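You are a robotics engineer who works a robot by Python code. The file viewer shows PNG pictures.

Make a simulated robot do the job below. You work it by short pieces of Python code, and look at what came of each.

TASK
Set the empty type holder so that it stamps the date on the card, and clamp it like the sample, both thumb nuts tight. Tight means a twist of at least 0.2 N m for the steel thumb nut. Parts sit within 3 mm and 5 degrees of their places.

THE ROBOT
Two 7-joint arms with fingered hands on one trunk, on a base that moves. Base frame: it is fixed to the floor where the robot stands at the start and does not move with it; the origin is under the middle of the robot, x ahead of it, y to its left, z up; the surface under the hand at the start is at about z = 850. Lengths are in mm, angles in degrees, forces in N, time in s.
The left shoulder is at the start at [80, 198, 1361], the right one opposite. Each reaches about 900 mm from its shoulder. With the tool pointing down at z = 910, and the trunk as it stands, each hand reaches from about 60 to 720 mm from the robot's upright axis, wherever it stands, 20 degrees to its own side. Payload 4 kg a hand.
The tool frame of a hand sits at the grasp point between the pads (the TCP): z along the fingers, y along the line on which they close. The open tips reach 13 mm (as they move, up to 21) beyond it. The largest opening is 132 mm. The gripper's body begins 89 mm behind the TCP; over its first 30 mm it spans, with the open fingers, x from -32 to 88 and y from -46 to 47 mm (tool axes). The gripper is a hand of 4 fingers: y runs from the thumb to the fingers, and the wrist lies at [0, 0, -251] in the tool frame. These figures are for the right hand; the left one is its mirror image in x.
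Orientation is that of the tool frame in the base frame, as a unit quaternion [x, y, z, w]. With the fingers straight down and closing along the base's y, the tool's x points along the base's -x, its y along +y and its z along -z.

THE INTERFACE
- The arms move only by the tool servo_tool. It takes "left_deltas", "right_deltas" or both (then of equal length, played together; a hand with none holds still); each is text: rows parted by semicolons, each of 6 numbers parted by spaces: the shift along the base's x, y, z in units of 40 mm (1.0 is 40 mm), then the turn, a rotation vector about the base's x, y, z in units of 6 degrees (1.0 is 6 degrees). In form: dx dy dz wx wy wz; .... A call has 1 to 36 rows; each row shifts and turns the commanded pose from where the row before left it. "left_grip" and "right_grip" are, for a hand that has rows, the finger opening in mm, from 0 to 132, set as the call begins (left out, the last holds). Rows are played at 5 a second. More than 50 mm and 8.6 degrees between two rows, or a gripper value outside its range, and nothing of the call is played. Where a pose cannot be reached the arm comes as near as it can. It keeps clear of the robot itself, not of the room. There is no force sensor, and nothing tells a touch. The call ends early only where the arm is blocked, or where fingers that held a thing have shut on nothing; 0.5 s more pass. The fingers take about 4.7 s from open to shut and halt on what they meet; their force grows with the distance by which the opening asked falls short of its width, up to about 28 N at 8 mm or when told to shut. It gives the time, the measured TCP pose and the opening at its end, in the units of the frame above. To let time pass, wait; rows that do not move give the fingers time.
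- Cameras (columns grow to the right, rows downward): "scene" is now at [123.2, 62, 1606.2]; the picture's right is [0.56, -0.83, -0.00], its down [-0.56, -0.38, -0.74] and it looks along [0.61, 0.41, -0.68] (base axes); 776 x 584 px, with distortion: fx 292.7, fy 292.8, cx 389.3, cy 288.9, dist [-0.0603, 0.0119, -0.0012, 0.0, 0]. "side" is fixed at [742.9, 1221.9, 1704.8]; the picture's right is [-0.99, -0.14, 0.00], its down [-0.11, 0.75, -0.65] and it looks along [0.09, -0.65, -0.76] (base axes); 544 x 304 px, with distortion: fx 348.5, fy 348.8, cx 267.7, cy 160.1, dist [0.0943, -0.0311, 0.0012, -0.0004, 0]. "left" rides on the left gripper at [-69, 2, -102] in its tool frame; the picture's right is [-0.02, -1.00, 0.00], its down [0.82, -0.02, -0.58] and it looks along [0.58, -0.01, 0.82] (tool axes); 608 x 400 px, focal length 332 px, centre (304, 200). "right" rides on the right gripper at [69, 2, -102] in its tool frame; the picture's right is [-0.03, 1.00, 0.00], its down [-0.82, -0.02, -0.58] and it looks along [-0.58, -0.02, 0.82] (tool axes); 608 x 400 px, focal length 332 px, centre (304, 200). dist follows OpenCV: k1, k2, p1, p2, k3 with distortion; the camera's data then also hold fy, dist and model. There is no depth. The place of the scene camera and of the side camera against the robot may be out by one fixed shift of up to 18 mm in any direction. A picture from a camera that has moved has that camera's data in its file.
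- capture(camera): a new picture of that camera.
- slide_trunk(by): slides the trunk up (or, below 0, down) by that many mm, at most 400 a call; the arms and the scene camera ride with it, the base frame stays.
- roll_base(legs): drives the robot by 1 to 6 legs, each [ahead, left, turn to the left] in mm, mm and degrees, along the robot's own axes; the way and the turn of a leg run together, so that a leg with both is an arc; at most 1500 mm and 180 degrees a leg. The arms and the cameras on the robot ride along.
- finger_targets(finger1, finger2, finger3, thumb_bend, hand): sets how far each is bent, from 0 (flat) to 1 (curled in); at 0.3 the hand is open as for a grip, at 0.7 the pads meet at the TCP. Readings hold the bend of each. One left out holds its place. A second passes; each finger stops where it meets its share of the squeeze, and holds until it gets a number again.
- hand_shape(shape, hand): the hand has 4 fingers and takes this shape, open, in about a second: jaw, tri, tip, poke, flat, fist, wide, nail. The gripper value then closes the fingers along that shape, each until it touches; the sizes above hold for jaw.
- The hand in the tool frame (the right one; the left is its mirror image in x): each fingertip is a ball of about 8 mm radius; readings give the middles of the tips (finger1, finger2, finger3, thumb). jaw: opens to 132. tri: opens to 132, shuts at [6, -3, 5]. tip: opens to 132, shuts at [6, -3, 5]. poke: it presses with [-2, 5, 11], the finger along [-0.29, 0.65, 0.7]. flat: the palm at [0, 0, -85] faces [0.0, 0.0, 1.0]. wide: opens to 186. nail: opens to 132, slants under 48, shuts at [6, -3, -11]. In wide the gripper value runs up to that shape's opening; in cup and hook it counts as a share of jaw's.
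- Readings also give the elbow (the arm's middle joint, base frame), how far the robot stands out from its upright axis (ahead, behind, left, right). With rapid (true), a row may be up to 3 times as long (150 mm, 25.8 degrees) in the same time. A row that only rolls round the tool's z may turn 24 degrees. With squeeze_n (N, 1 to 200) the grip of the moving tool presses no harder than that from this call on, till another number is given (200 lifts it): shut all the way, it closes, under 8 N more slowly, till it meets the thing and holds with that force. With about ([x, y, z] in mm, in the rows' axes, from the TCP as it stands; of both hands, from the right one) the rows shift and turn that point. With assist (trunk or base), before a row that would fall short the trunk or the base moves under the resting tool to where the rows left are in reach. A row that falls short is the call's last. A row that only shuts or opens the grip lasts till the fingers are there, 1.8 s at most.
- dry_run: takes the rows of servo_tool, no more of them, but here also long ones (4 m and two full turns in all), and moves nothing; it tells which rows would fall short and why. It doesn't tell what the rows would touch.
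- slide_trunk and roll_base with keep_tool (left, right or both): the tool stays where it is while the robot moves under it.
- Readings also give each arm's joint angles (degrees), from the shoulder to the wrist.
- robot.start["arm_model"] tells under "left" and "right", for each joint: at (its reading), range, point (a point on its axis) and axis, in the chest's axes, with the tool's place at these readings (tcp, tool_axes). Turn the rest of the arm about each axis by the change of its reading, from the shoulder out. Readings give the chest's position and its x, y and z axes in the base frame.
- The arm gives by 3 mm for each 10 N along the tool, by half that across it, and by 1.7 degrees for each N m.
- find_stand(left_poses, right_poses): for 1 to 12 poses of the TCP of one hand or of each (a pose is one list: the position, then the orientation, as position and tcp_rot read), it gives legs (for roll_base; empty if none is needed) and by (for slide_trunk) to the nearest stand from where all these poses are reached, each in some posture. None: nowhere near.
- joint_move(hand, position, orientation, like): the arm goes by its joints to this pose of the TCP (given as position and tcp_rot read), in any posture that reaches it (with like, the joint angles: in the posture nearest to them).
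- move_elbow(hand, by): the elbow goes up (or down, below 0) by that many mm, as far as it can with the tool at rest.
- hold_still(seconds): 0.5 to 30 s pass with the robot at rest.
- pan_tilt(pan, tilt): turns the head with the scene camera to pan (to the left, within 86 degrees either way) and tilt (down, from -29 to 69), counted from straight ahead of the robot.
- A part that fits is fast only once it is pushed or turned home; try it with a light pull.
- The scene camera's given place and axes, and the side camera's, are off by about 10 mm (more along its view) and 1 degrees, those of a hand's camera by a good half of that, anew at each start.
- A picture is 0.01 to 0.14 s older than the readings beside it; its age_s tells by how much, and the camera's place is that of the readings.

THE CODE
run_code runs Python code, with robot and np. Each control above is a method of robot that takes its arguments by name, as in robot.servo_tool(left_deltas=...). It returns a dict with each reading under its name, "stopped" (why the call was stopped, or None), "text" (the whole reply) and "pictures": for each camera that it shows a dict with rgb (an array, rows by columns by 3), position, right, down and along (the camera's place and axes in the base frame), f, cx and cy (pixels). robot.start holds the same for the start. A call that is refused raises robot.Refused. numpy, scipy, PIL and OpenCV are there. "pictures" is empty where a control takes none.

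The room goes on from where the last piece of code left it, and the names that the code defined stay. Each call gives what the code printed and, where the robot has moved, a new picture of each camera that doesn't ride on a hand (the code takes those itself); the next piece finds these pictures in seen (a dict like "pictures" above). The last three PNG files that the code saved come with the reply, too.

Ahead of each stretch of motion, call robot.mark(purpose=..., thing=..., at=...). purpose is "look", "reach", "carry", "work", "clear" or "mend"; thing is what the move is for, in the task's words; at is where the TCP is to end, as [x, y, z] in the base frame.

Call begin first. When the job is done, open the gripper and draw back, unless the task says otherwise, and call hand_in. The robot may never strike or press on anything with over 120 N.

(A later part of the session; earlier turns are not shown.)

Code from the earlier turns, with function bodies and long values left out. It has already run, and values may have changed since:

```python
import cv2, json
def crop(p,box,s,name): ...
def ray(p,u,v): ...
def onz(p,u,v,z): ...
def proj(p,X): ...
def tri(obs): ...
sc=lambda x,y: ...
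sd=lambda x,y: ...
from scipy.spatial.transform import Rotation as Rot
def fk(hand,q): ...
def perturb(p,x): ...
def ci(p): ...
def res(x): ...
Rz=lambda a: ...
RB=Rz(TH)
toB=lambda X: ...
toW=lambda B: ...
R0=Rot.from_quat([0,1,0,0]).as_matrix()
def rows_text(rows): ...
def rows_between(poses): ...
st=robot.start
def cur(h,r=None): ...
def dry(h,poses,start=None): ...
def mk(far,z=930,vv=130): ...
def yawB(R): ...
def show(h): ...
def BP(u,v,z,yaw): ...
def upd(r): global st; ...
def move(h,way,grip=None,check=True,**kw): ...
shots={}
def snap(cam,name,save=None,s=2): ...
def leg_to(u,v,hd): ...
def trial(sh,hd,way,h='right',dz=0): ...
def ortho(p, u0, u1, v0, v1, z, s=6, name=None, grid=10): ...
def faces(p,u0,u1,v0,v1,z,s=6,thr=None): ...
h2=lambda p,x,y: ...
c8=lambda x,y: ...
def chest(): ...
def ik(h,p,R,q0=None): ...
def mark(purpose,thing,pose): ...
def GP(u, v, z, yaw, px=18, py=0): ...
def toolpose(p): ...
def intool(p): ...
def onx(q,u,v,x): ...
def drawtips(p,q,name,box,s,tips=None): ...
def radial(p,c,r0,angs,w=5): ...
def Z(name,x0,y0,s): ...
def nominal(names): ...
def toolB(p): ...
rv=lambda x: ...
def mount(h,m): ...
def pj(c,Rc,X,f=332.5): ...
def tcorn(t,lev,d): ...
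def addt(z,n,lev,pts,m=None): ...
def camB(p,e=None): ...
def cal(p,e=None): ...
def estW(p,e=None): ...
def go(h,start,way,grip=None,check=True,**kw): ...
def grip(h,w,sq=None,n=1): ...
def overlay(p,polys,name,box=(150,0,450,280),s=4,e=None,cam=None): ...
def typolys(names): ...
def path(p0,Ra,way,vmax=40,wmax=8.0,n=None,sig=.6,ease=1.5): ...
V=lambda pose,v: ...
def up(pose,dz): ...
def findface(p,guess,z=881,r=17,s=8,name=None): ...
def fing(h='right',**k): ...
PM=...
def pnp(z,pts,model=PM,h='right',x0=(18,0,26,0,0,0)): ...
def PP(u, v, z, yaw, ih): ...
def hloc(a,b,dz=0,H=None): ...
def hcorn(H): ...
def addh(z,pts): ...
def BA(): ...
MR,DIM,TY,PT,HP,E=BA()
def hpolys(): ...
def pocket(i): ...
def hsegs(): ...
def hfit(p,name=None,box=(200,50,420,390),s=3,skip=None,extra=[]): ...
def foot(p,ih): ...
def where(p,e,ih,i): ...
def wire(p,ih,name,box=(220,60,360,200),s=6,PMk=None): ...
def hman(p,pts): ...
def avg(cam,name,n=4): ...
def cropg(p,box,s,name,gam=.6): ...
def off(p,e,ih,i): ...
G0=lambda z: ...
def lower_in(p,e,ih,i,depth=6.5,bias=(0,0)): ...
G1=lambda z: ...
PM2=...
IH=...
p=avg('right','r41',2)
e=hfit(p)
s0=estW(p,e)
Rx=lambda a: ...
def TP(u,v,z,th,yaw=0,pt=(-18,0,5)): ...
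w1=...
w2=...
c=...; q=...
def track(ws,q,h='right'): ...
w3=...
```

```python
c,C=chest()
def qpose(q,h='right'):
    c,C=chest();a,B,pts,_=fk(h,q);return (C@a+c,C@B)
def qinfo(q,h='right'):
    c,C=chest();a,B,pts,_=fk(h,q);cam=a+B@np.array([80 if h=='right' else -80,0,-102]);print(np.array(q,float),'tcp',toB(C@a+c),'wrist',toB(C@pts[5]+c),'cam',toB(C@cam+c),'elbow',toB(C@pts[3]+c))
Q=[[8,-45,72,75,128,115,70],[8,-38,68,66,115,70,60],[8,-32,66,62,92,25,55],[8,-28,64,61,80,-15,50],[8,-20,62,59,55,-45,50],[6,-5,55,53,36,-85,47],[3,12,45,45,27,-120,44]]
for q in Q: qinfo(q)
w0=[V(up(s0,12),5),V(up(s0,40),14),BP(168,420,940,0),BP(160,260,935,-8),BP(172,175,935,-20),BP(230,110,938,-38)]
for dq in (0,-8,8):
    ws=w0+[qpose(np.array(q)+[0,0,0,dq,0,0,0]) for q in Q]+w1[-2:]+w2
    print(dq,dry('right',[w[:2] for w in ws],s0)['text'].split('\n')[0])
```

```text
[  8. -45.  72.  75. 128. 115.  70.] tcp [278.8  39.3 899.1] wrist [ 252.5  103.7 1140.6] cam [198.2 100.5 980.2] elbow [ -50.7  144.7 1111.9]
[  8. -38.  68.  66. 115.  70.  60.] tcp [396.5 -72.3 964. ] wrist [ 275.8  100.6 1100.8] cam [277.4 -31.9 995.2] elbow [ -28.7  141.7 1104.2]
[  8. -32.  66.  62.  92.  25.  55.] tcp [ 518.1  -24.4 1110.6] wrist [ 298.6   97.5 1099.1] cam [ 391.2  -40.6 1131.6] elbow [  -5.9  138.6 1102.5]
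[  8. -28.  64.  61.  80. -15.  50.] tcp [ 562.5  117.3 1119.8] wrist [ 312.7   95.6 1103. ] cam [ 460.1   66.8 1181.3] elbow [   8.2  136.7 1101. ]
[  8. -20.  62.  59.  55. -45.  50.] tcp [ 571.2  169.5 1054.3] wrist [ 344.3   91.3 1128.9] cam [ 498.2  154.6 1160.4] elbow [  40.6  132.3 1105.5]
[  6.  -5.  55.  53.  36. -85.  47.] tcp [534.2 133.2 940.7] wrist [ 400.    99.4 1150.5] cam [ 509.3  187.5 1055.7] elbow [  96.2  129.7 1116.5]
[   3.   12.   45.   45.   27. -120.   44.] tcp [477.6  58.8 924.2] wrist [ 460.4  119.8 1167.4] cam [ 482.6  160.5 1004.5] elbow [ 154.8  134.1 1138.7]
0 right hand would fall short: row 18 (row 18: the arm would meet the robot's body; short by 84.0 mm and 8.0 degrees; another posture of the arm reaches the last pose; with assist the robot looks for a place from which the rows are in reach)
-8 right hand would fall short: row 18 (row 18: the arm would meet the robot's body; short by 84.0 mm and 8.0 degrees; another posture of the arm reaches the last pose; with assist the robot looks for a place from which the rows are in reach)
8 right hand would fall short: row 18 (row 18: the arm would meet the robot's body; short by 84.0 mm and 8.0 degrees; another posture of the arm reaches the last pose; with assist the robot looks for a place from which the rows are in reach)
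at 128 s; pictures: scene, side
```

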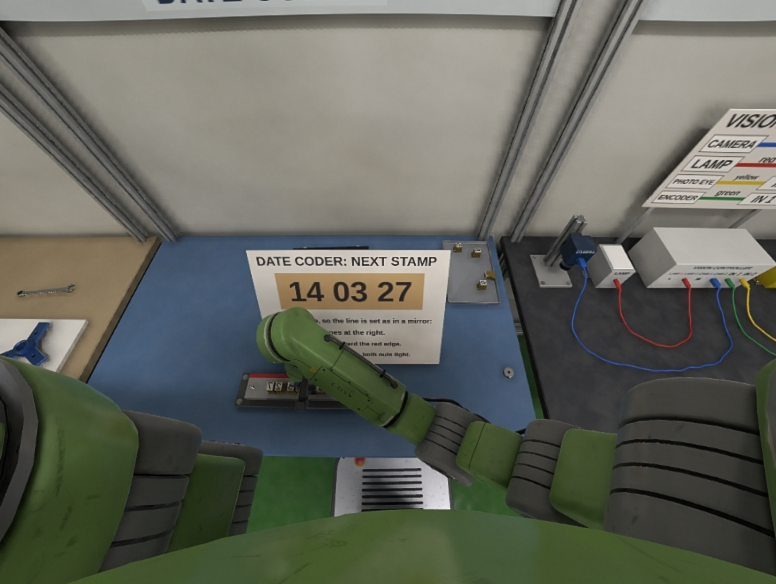

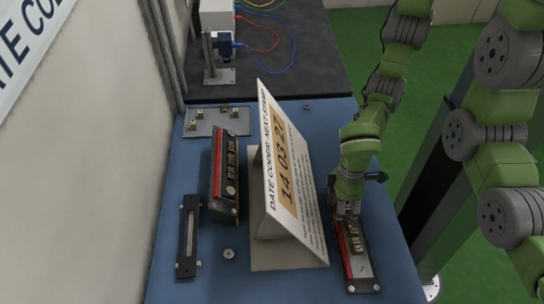

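```python
from scipy.interpolate import PchipInterpolator
Q=[[4,-46,77,78,130,116,68],[4,-39,71,68,120,70,58],[5,-33,66,63,97,25,52],[7,-30,64,61,78,-14,52],[8,-22,62,59,50,-44,52],[7,-5,56,54,34,-85,47],[3,13,46,46,26,-121,43]]
for q in Q: qinfo(q)
Qf=PchipInterpolator(np.arange(len(Q)),np.array(Q,float))(np.linspace(0,len(Q)-1,13))
w0=[V(up(s0,12),5),V(up(s0,40),14),BP(168,420,940,0),BP(160,260,935,-8),BP(172,180,935,-20),BP(225,128,938,-36)]
wf=[qpose(q) for q in Qf]+[V(TP(483.6,51.5,915,-15,-1),12)]
w2=[TP(483.6,51.5,863,-15,-1),TP(483.6,51.5,915,-15,-1),TP(340,90,925,-8),TP(225,132,930,0),TP(172,205,930,8),TP(155,290,932,20),TP(154,400,935,44),TP(154,525.7,935,75),TP(154,525.7,891,75)]
print(dry('right',[w[:2] for w in w0+wf+w2],s0)['text'].split('\n')[0])
print(len(path(*w0[-1][:2],wf,vmax=36,wmax=8.4)))
```

```text
[  4. -46.  77.  78. 130. 116.  68.] tcp [314.2  70.9 949.1] wrist [ 255.7  124.2 1187.6] cam [ 219.5  120.8 1022.2] elbow [ -43.8  143.5 1121.8]
[  4. -39.  71.  68. 120.  70.  58.] tcp [424.3 -28.4 988.9] wrist [ 279.6  122.6 1128.1] cam [ 300.2   -2.1 1015.4] elbow [ -26.5  142.4 1110.1]
[  5. -33.  66.  63.  97.  25.  52.] tcp [ 522.5    6.8 1102.2] wrist [ 296.   115.6 1098.5] cam [ 397.1  -17.8 1124.2] elbow [ -10.2  140.8 1101.9]
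[  7. -30.  64.  61.  78. -14.  52.] tcp [ 554.5  124.7 1098.4] wrist [ 304.3  102.8 1090.7] cam [ 454.5   73.2 1162.9] elbow [  -0.8  138.6 1099.4]
[  8. -22.  62.  59.  50. -44.  52.] tcp [ 561.8  159.  1027.7] wrist [ 335.9   92.5 1115.5] cam [ 493.3  151.  1137.5] elbow [  31.7  133.5 1102.8]
[  7.  -5.  56.  54.  34. -85.  47.] tcp [540.6 114.2 957.2] wrist [ 399.2   91.7 1163.8] cam [ 513.6  173.4 1069.3] elbow [  97.3  127.1 1119.1]
[   3.   13.   46.   46.   26. -121.   43.] tcp [489.7  51.7 949.1] wrist [ 463.4  119.7 1189.6] cam [ 490.2  155.8 1026.4] elbow [ 159.7  133.9 1145. ]
every row is in reach
46
at 128 s; pictures: scene, side
```

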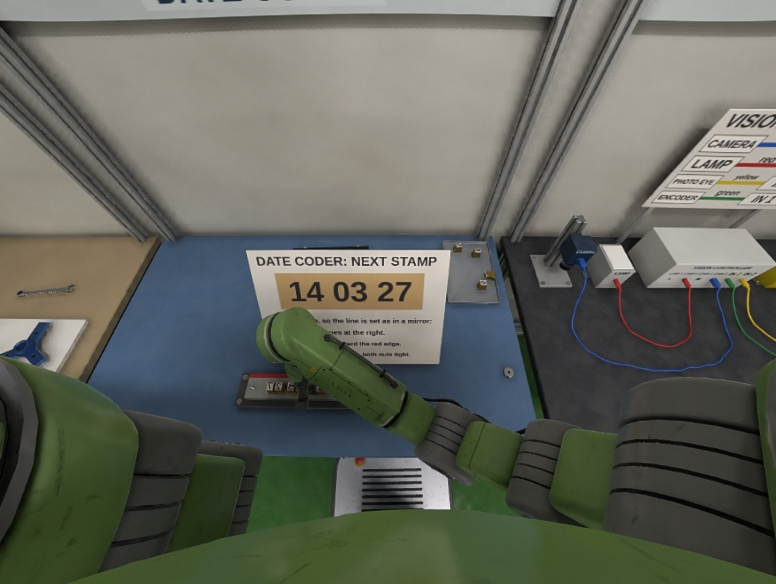

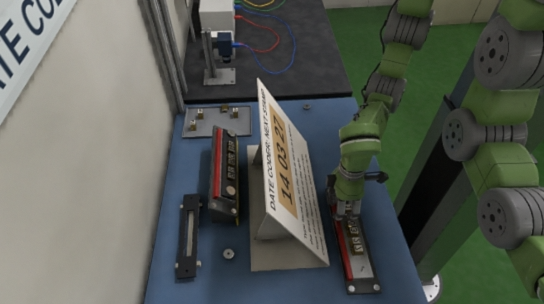

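```python
mark('mend','type 4',TP(483.6,51.5,863,-15,-1))
print(len(path(*s0,w0+wf[:3],vmax=36,wmax=8.4)))
go('right',s0,w0+wf[:3],vmax=36,wmax=8.4)
p=snap('right','r42');s1=estW(p)
t=dry('right',[w[:2] for w in wf[3:]+w2],s1)['text'].split('\n')[0];print(t)
if t.startswith('every'):
    go('right',s1,wf[3:],vmax=36,wmax=8.4)
    p=snap('right','r43','a.png',1.5)
```

```text
28
rows 27 right B [425.2 -27.5 990.6] yaw 16.9 z-axis [0.574, -0.603, -0.555] w 25.2 q [4.0, -15.1, 26.0, 102.1, 119.4, 82.7, 44.8] t 134.1 stop None
every row is in reach
rows 36 right B [482.5  69.2 913.4] yaw -91.2 z-axis [-0.002, -0.265, -0.964] w 25.2 q [1.1, 16.4, 67.2, 1.2, 16.5, -102.3, 33.7] t 143.3 stop None
at 143 s; pictures: scene, side, a.png
```

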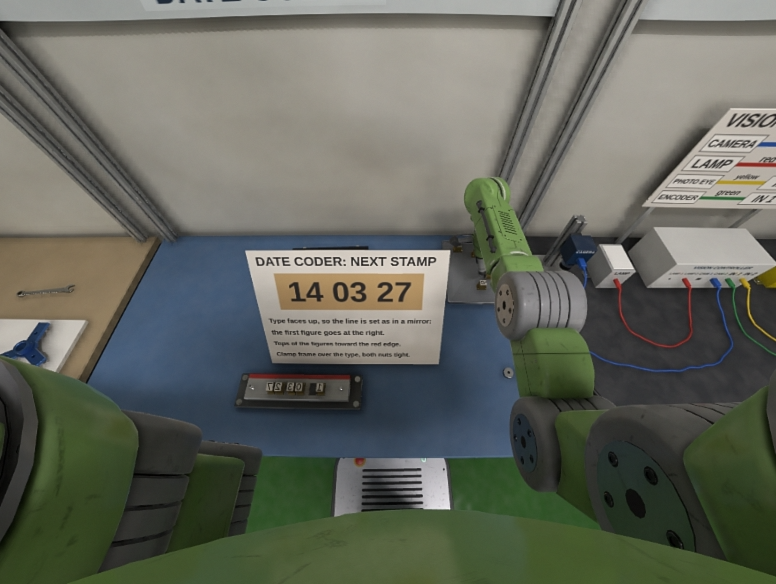

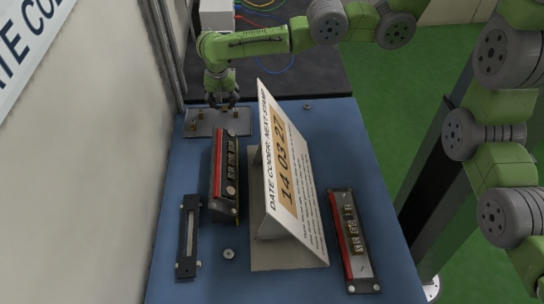

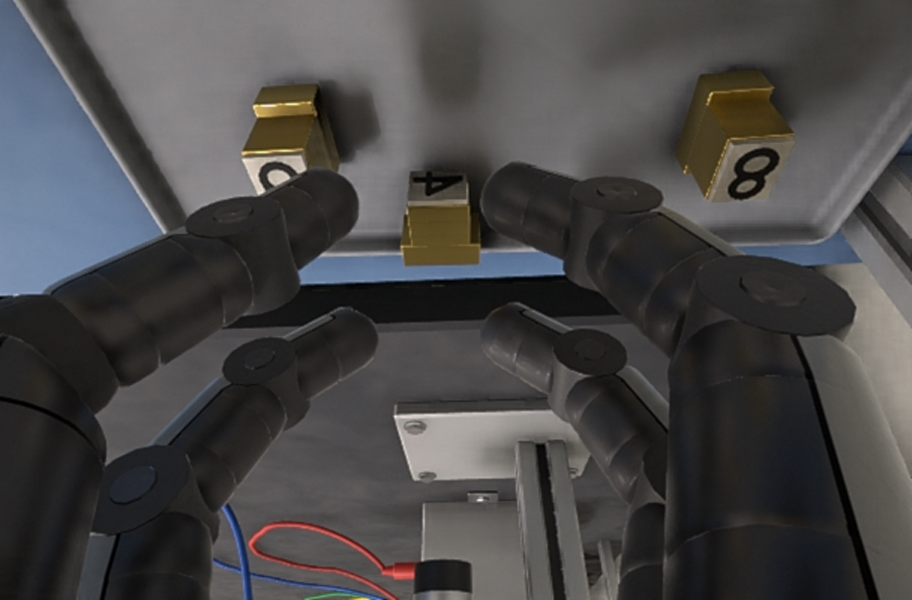

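```python
fing(finger1=.15,thumb_bend=.15,finger2=.61,finger3=.61)
p=avg('right','r44',2);print(p['st']['right_fingertips'],p['st']['right_bend'],p['st']['clock']);overlay(p,typolys('958'),'a.png',(0,0,608,400),1.5);crop(p,(250,95,340,190),10,'b.png')
```

```text
w 81.2 [0.5, 0.61, 0.61, 0.45] [[18.7, 41.6, 7.2], [-17.2, 22.3, 4.2], [-18.0, -22.2, 5.1], [18.4, -54.8, 6.3]] t 144.5 None
[[18.7, 41.6, 7.2], [-17.2, 22.3, 4.2], [-18.0, -22.2, 5.1], [18.4, -54.8, 6.3]] [0.5, 0.61, 0.61, 0.45] 144.5
at 144 s; pictures: scene, side, a.png, b.png
```

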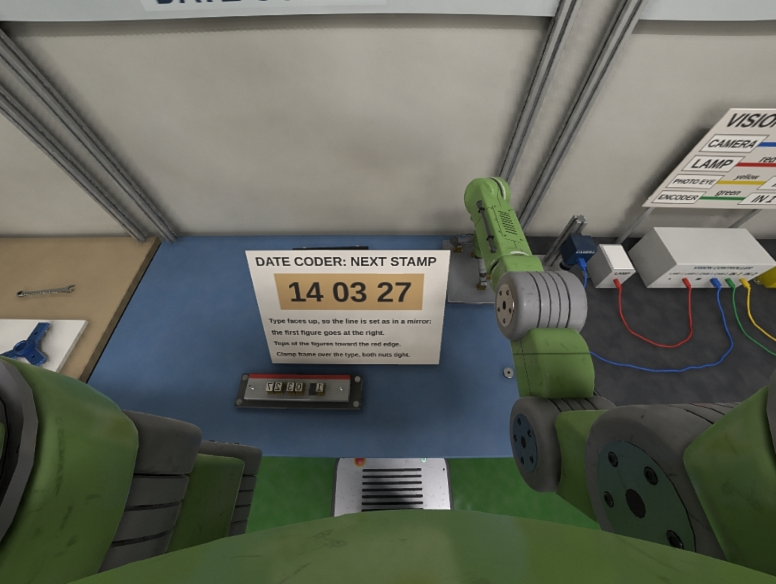

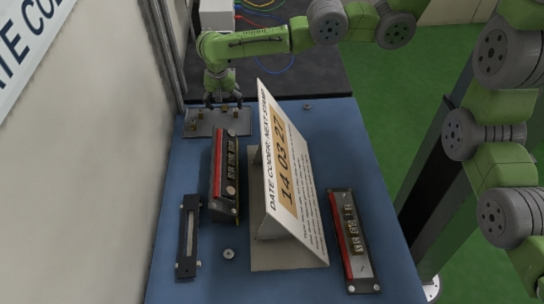

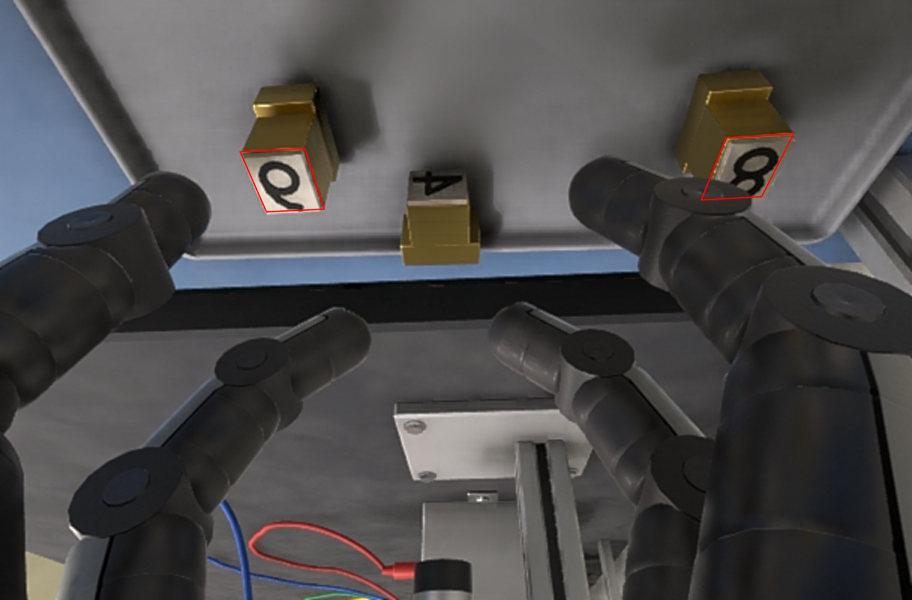

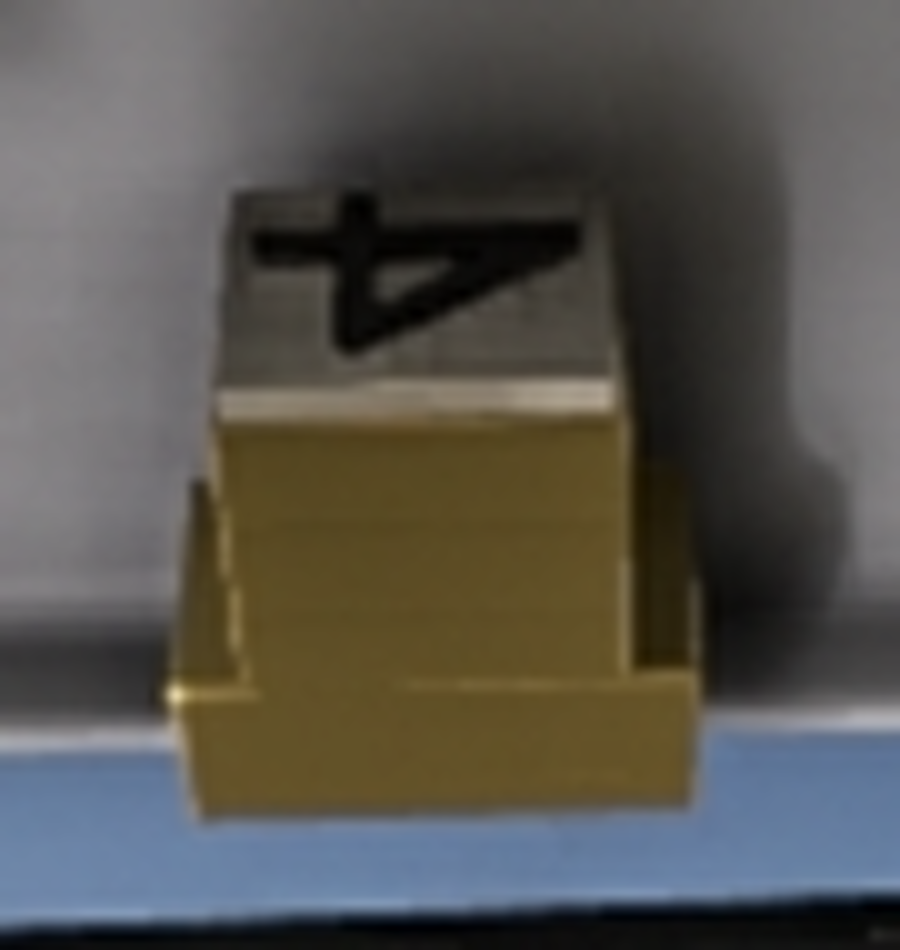

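```python
upd(robot.hold_still(seconds=2.5));print(st['right_fingertips'],st['right_bend'])
c=cal(p);z=Z('r44',250,95,10)
for n,b in [('top l',(212,424)),('top r',(631,413)),('fl l',(166,692)),('fl r',(703,672)),('base l',(199,822)),('base r',(696,806))]: print(n,toB(onz(c,*z(*b)[1:],870)))
```

```text
[[17.6, 76.0, 2.2], [-17.2, 22.3, 4.2], [-18.0, -22.2, 5.1], [18.5, -88.9, -2.5]] [0.29, 0.61, 0.61, 0.3]
top l [475.   58.7 870. ]
top r [493.9  58.  870. ]
fl l [470.6  42.3 870. ]
fl r [496.8  41.8 870. ]
base l [471.   33.1 870. ]
base r [496.3  32.5 870. ]
at 147 s; pictures: scene, side
```

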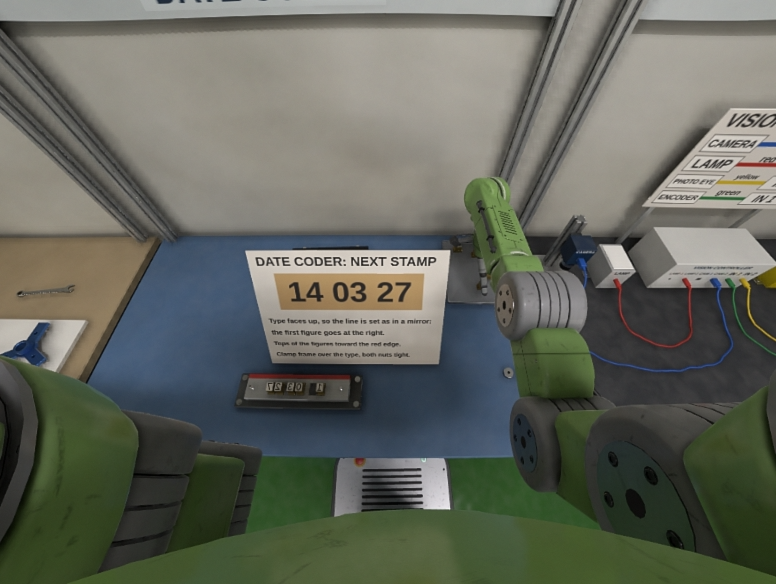

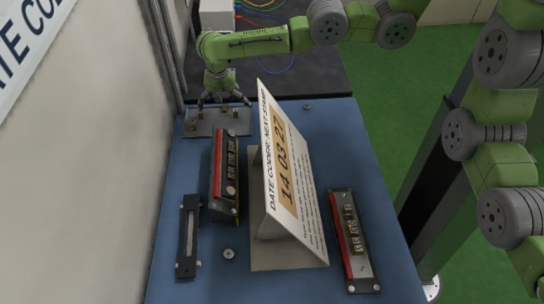

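```python
fing(finger1=.1,thumb_bend=.1)
upd(robot.hold_still(seconds=2));print(st['right_fingertips'],st['right_bend'])
```

```text
w 172.6 [0.16, 0.61, 0.61, 0.16] [[17.9, 89.0, -3.0], [-17.2, 22.3, 4.2], [-18.0, -22.2, 5.1], [18.0, -99.9, -9.3]] t 148.3 None
[[18.3, 94.1, -7.1], [-17.2, 22.3, 4.2], [-18.0, -22.2, 5.1], [18.0, -99.9, -9.3]] [0.09, 0.61, 0.61, 0.18]
at 150 s; pictures: scene, side
```

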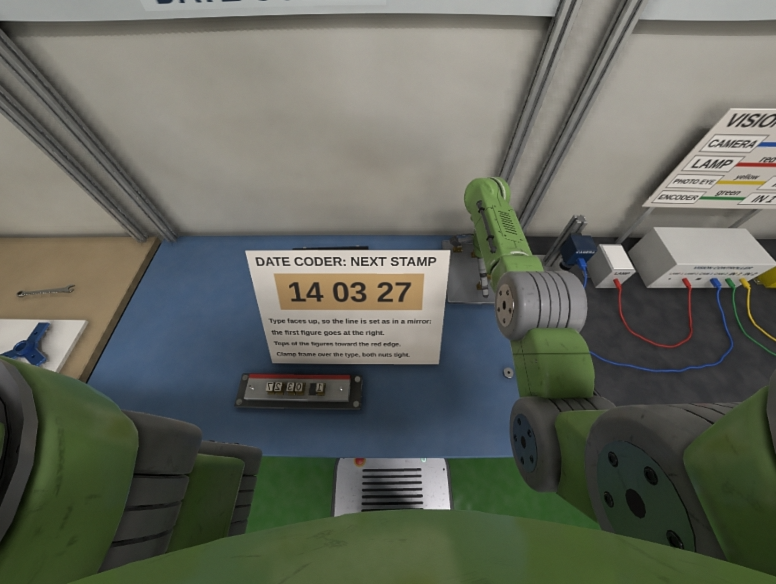

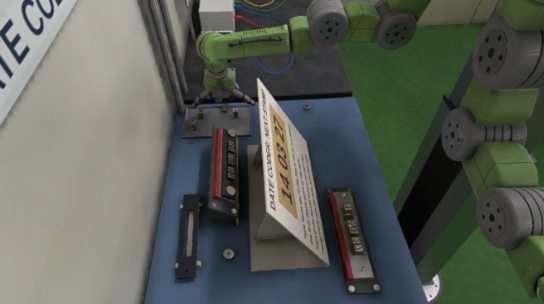

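```python
G4=lambda z:TP(484.2,52.3,z,-11,3)
go('right',estW(p),[V(G4(897),5),V(G4(882),3)],wmax=2,squeeze_n=24)
p=avg('right','r45',2);t_,R_=toolB(p);print([t_+R_@np.array(x) for x in st['right_fingertips']])
L4=np.array([(475,58.7,870),(493.9,58,870),(493.3,41.9,870),(496.8,41.8,870),(496.3,32.5,870),(471,33.1,870),(470.6,42.3,870),(474.4,42.3,870)])
overlay(p,typolys('958')+[(L4,(0,255,0))],'a.png',(0,0,608,400),2)
```

```text
rows 10 right B [483.2  69.8 884.1] yaw -86.9 z-axis [0.007, -0.184, -0.983] w 175.7 q [3.1, 16.4, 62.7, 4.3, 19.7, -99.2, 25.9] t 152.5 stop None
[array([576.7,  94.5, 886.7]), array([506.5,  54.1, 883.1]), array([462.1,  50.8, 882.5]), array([385.8,  83.9, 888.2])]
at 153 s; pictures: scene, side, a.png
```

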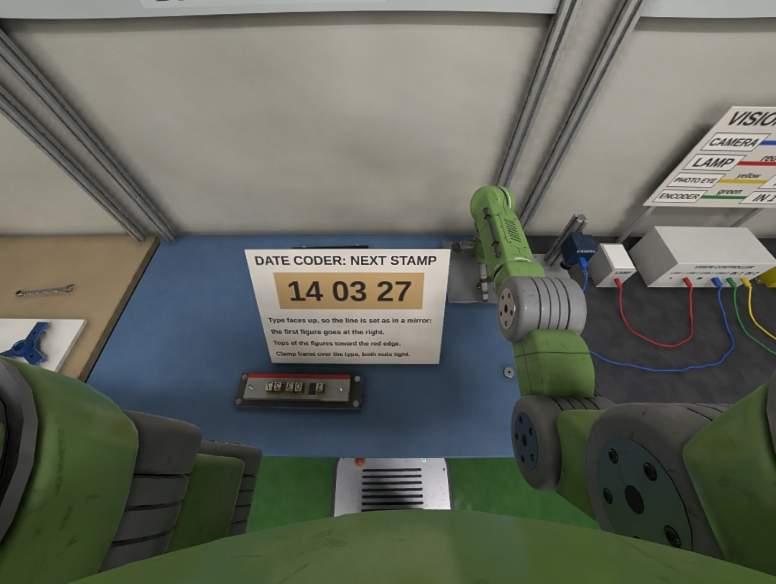

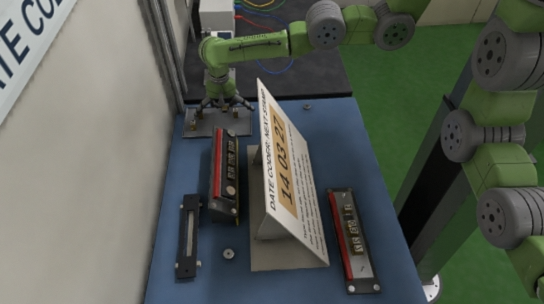

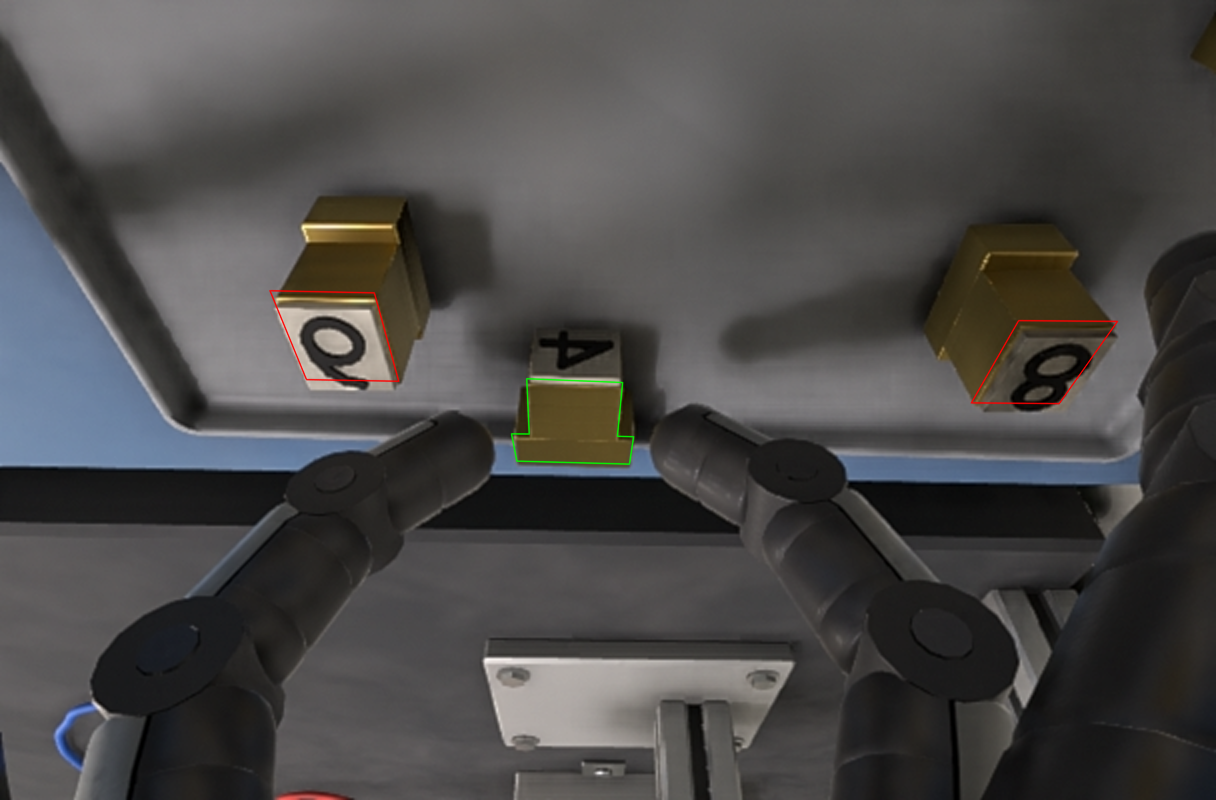

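```python
G4=lambda z:TP(484.2,52.0,z,-8.5,3)
go('right',estW(p,[0,.3,-.4,0,0,0]),[V(G4(877),2.5),V(G4(863.5),2.2)],wmax=1)
p=avg('right','r46',2);t_,R_=toolB(p);print([t_+R_@np.array(x) for x in st['right_fingertips']])
overlay(p,typolys('958')+[(L4,(0,255,0))],'a.png',(0,0,608,400),1.5);cropg(p,(230,170,350,270),9,'b.png',.7)
```

```text
rows 10 right B [482.2  70.4 866.8] yaw -86.8 z-axis [0.003, -0.146, -0.989] w 177.2 q [4.3, 17.6, 59.1, 5.1, 21.2, -97.2, 23.8] t 155.0 stop None
[array([575.9,  94.1, 869.7]), array([505.7,  53.9, 864.8]), array([461.3,  50.5, 864.2]), array([384.2,  83.7, 871.6])]
at 155 s; pictures: scene, side, a.png, b.png
```

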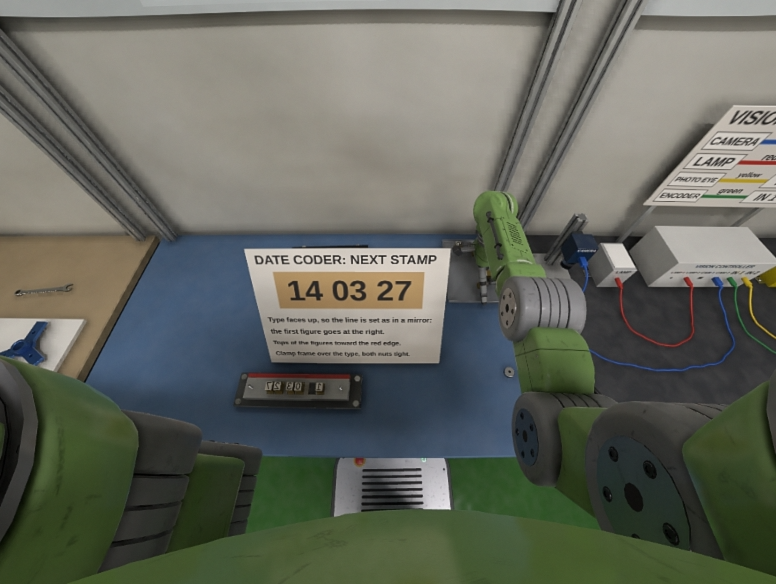

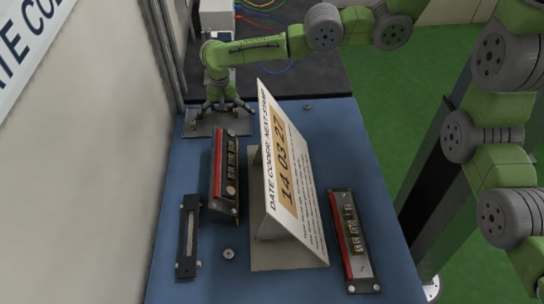

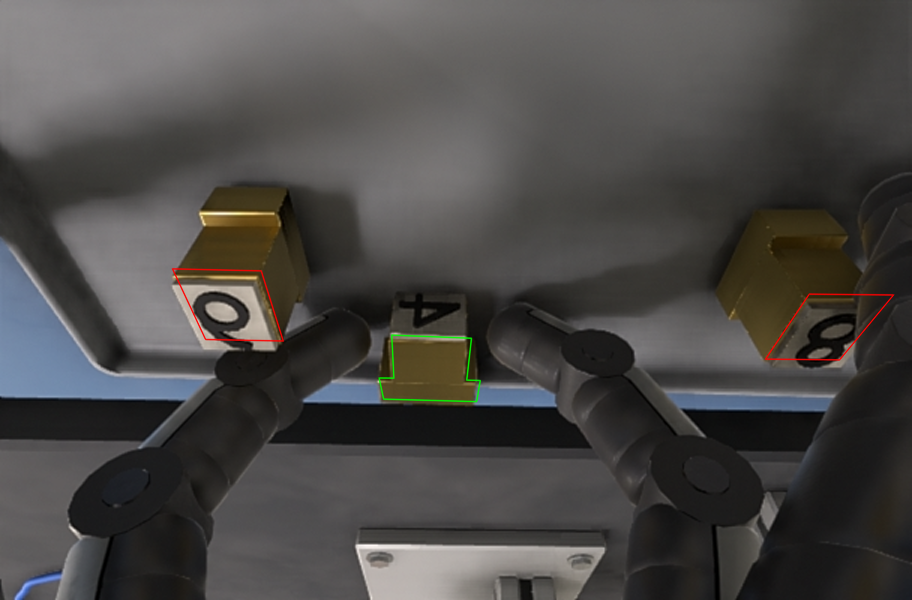

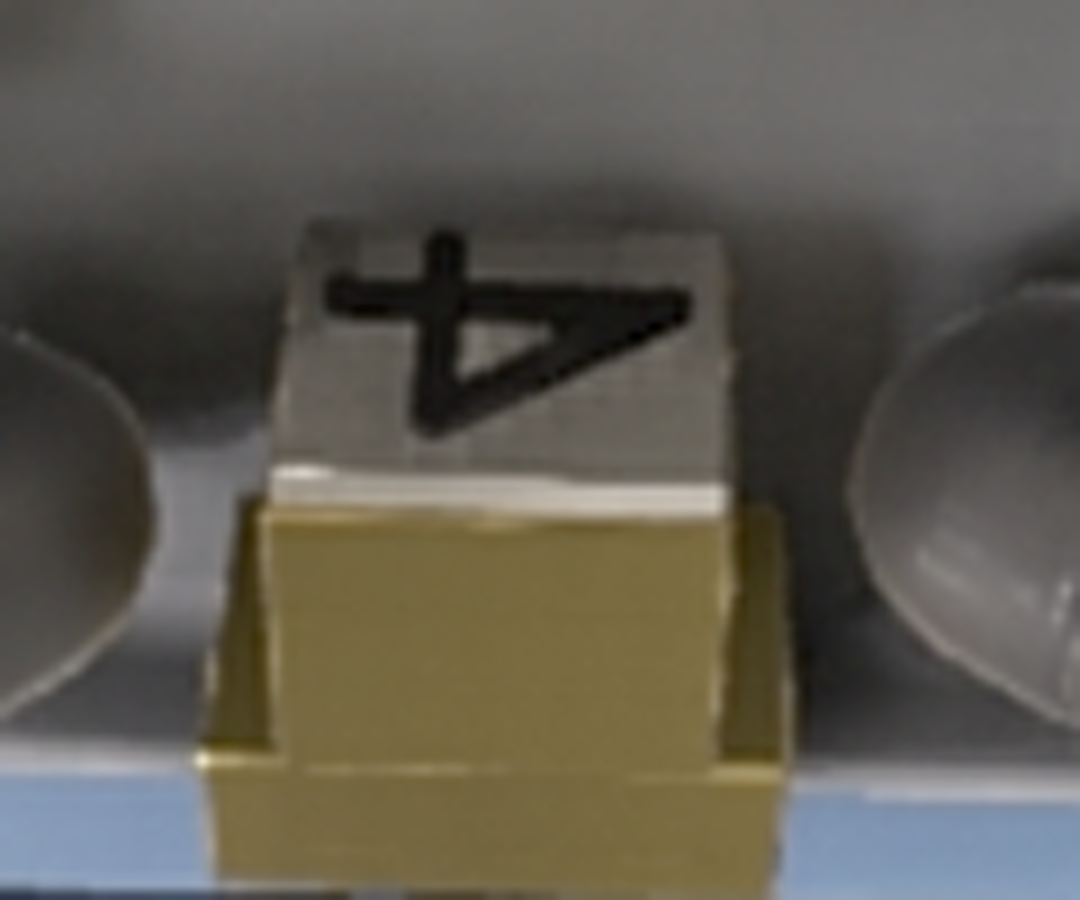

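```python
PM3={k:(-v[0],v[1],v[2]) for k,v in PM.items()};PM3.update(gl=(8,-13,-9.5),gr=(8,13,-9.5))
a=pnp(Z('r46',230,170,9),dict(tl=(260,510),tr=(737,522),wl=(308,218),wr=(724,231),fl=(194,758),fr=(793,772),bl=(216,878),gl=(240,494),gr=(780,506)),PM3,x0=(-38,0,8,0,-81,0))
tips=[rv(a[3:]).T@(np.array(x)-a[:3]) for x in [(-18,15.5,5),(-18,-15.5,5)]];print(tips)
m=np.mean(tips,0)
if abs(m[0])<3 and -22<m[2]<-18:
    fing(finger2=.69,finger3=.69)
    p=avg('right','r47',2);cropg(p,(230,170,350,280),9,'b.png',.7)
```

```text
in hand [-38.8  -1.8  11.    3.7 -81.6   3.5] rms 0.36 sd [0.3 0.1 0.4 0.4 0.4 0.2]
[array([ -2.9,  15.5, -22.8]), array([ -3. , -15.4, -20.3])]
w 177.0 [0.1, 0.64, 0.65, 0.2] [[17.9, 94.6, -6.3], [-17.7, 16.4, 7.9], [-18.3, -15.3, 9.0], [18.0, -97.8, -8.3]] t 155.9 None
at 156 s; pictures: scene, side, b.png
```

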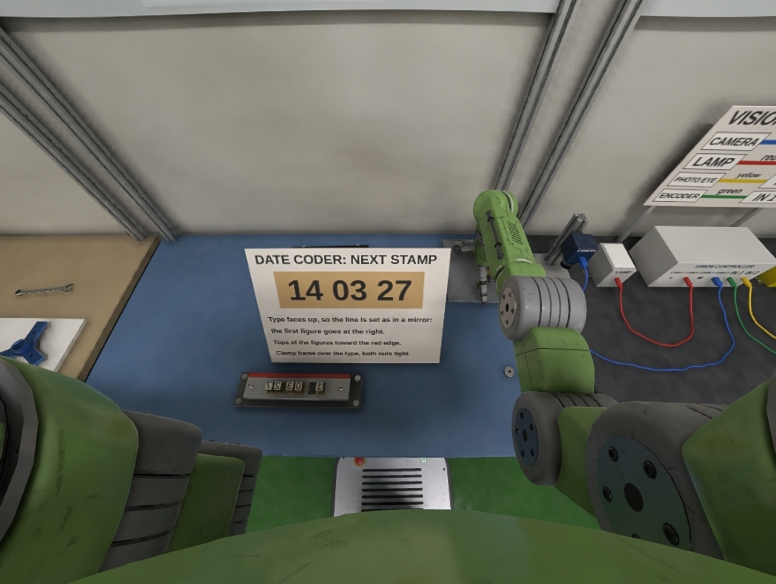

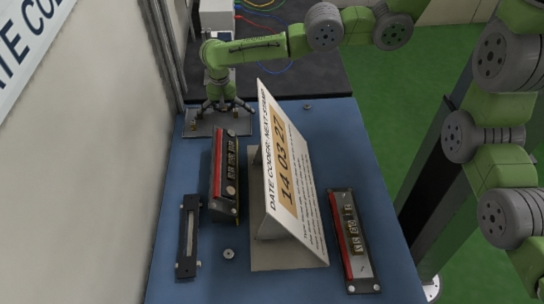

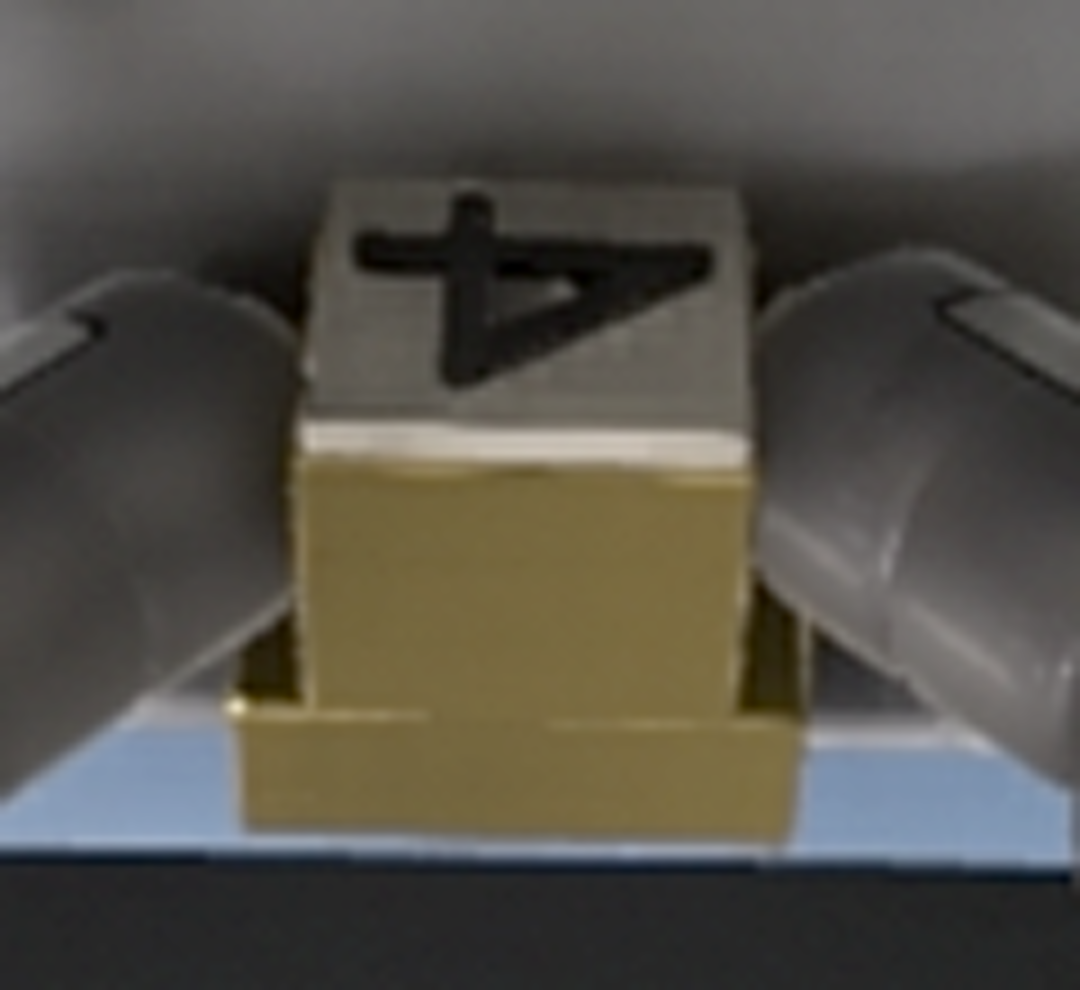

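```python
IH=pnp(Z('r47',230,170,9),dict(tl=(292,458),tr=(756,480),wl=(331,178),wr=(745,190),fl=(226,706),fr=(808,721),bl=(243,831),br=(792,844)),PM3,x0=(-38,0,8,0,-81,0))
s0=estW(p);d=RB@np.array([0,1.,0])
go('right',s0,[(s0[0]+d+[0,0,10],s0[1],2.5),(s0[0]+d+[0,0,28],s0[1],4),(s0[0]+d+[0,0,52],s0[1],8)])
p=avg('right','r48',2);print(st['right_fingertips']);wire(p,IH,'b.png',(200,150,380,290),5,PM3)
```

```text
in hand [-38.5  -0.9  14.3   3.7 -80.5   3.6] rms 0.32 sd [0.4 0.1 0.4 0.5 0.5 0.2]
rows 14 right B [483.7  72.1 918.9] yaw -87.1 z-axis [0.006, -0.146, -0.989] w 177.0 q [4.2, 15.1, 68.1, 5.9, 25.8, -107.1, 27.4] t 159.1 stop None
[[17.9, 94.6, -6.3], [-17.3, 15.8, 8.8], [-17.5, -15.0, 9.8], [18.0, -97.8, -8.3]]
at 159 s; pictures: scene, side, b.png
```

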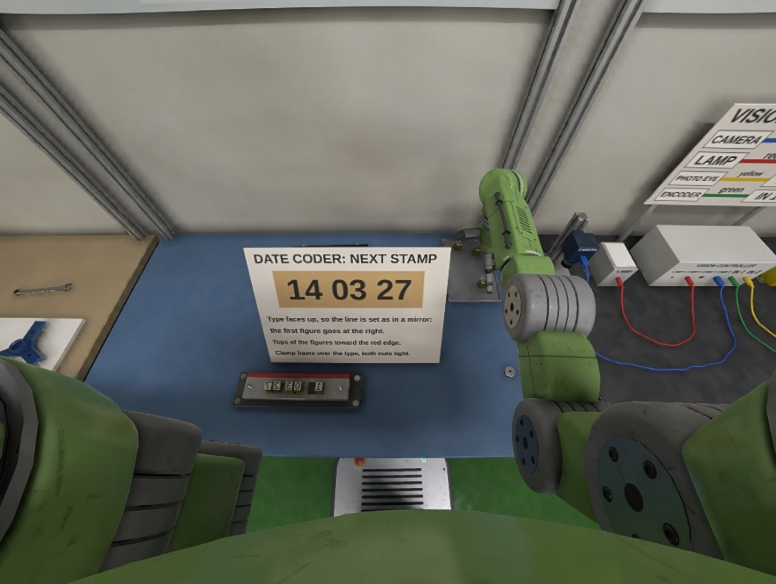

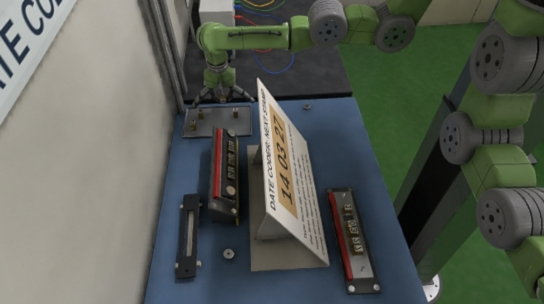

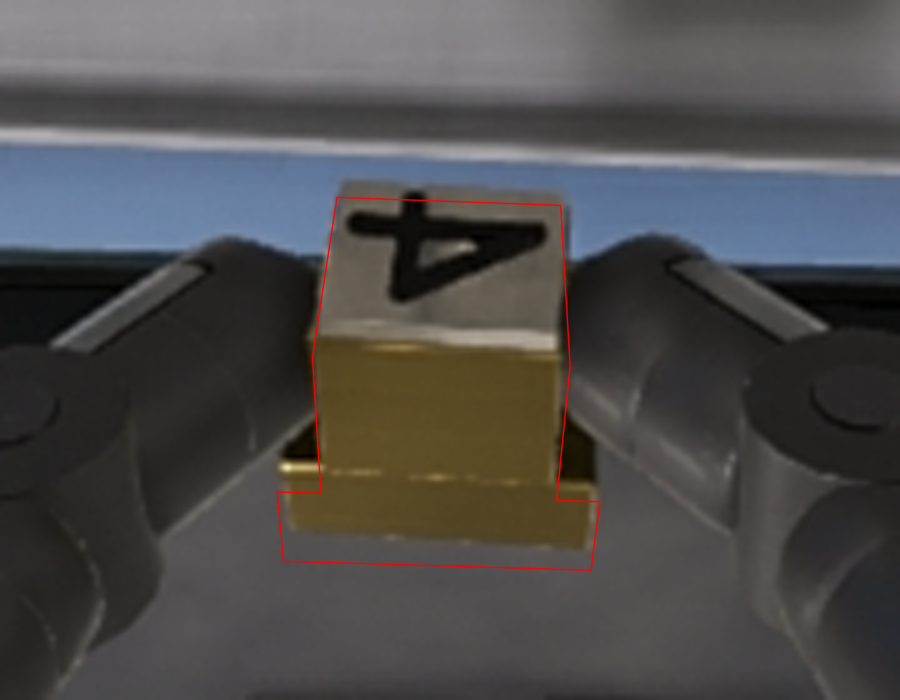

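```python
IH=pnp(Z('r48',200,150,5),dict(tl=(317,343),tr=(564,354),wl=(341,180),wr=(564,194),fl=(278,465),fr=(597,485),bl=(289,532),br=(588,549)),PM3,x0=IH)
print([rv(IH[3:]).T@(np.array(x)-IH[:3]) for x in st['right_fingertips'][1:3]])
k=pocket(2);yw=270+HP[3];s0=estW(p)
w2=[TP(340,90,925,-5),TP(225,132,930,0),TP(168,205,930,8),TP(152,290,932,20),TP(152,400,938,44),PP(k[0],k[1],918,yw,IH),V(PP(k[0],k[1]+2,903,yw,IH),5)]
track(w2+[PP(k[0],k[1],871,yw,IH)],st['right_joint angles'])
print(dry('right',[w[:2] for w in w2]+[PP(k[0],k[1],871,yw,IH)],s0)['text'],len(path(*s0,w2,vmax=28)))
```

```text
in hand [-38.7  -0.8  17.7   2.2 -78.1   5. ] rms 0.32 sd [0.4 0.1 0.4 0.5 0.5 0.2]
[array([ -3.7,  14.9, -24. ]), array([ -4. , -15.8, -21.2])]
[340.  108.4 928.4] [   1.9  -24.    70.9   62.3   48.8 -140.2   50.8] 0.0 wrist [ 340.   130.3 1178.7] elbow [  40.1  138.4 1112.3]
[225. 150. 935.] [  -1.8  -56.5   81.2   83.6   53.2 -139.    55.3] 0.0 wrist [ 225.   150.  1186.3] elbow [ -75.7  139.2 1124. ]
[168.  222.1 937.5] [ -12.4  -66.    75.8   98.1   58.2 -134.6   65.2] 0.0 wrist [ 168.   187.2 1186.3] elbow [-126.   120.8 1126.5]
[152.  305.2 942.9] [ -22.1  -66.    73.5   99.5   60.9 -122.3   68.9] 0.0 wrist [ 152.   219.3 1179. ] elbow [-127.4  103.9 1124. ]
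[152.  409.5 954.1] [-26.  -66.   74.1  90.5  67.6 -94.1  53.6] 0.0 wrist [ 152.   234.9 1134.9] elbow [-123.2   98.7 1124.7]
[151.6 516.4 959.4] [-33.6 -53.   65.8  67.6  99.9 -65.3   9.6] 0.0 wrist [ 154.6  270.4 1011.1] elbow [ -90.2  105.9 1097.4]
[151.6 518.4 944.4] [-34.  -51.3  64.6  64.8 101.2 -64.5   6.6] 0.0 wrist [154.6 272.4 996.1] elbow [ -86.   108.2 1094.1]
[151.6 516.4 912.4] [-33.6 -47.2  60.4  60.3 104.3 -64.5   1.1] 0.0 wrist [154.6 270.4 964.1] elbow [ -79.9  112.8 1084.9]
every row is in reach
right fingertips at the last pose, as now bent (base frame): [[695.0, 716.0, 938.0], [620.0, 704.0, 893.0], [589.0, 697.0, 891.0], [509.0, 666.0, 923.0]] 30
at 159 s; pictures: scene, side
```

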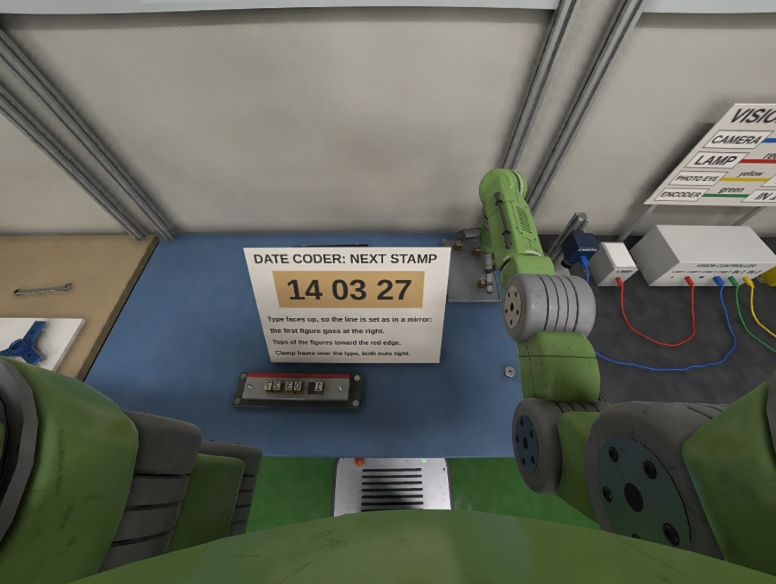

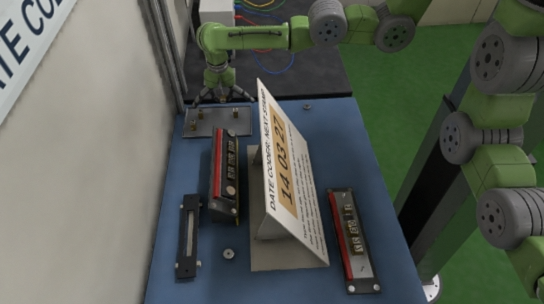

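```python
fing(finger1=.5,thumb_bend=.5)
p=avg('right','r49',2);wire(p,IH,'b.png',(200,150,380,290),5,PM3)
def shift(a,b,box):
    x0,y0,x1,y1=box;A=a['rgb'][y0:y1,x0:x1].mean(2).astype(np.float32);B=b['rgb'].mean(2).astype(np.float32)
    M=np.array([[1,0,x0],[0,1,y0]],np.float32);cc,M=cv2.findTransformECC(A,B,M,cv2.MOTION_TRANSLATION,(3,100,1e-6),None,3);return np.round([M[0,2]-x0,M[1,2]-y0,cc],2).tolist()
print(shift(shots['r48'],p,(266,187,312,224)),shift(shots['r48'],p,(254,238,322,264)))
```

```text
w 98.7 [0.38, 0.64, 0.63, 0.49] [[17.9, 59.8, 9.2], [-17.3, 15.8, 8.8], [-17.9, -15.1, 12.1], [17.7, -54.6, 7.2]] t 160.4 None
[-0.04, -1.53, 0.88] [0.36, -4.02, 0.6]
at 160 s; pictures: scene, side, b.png
```

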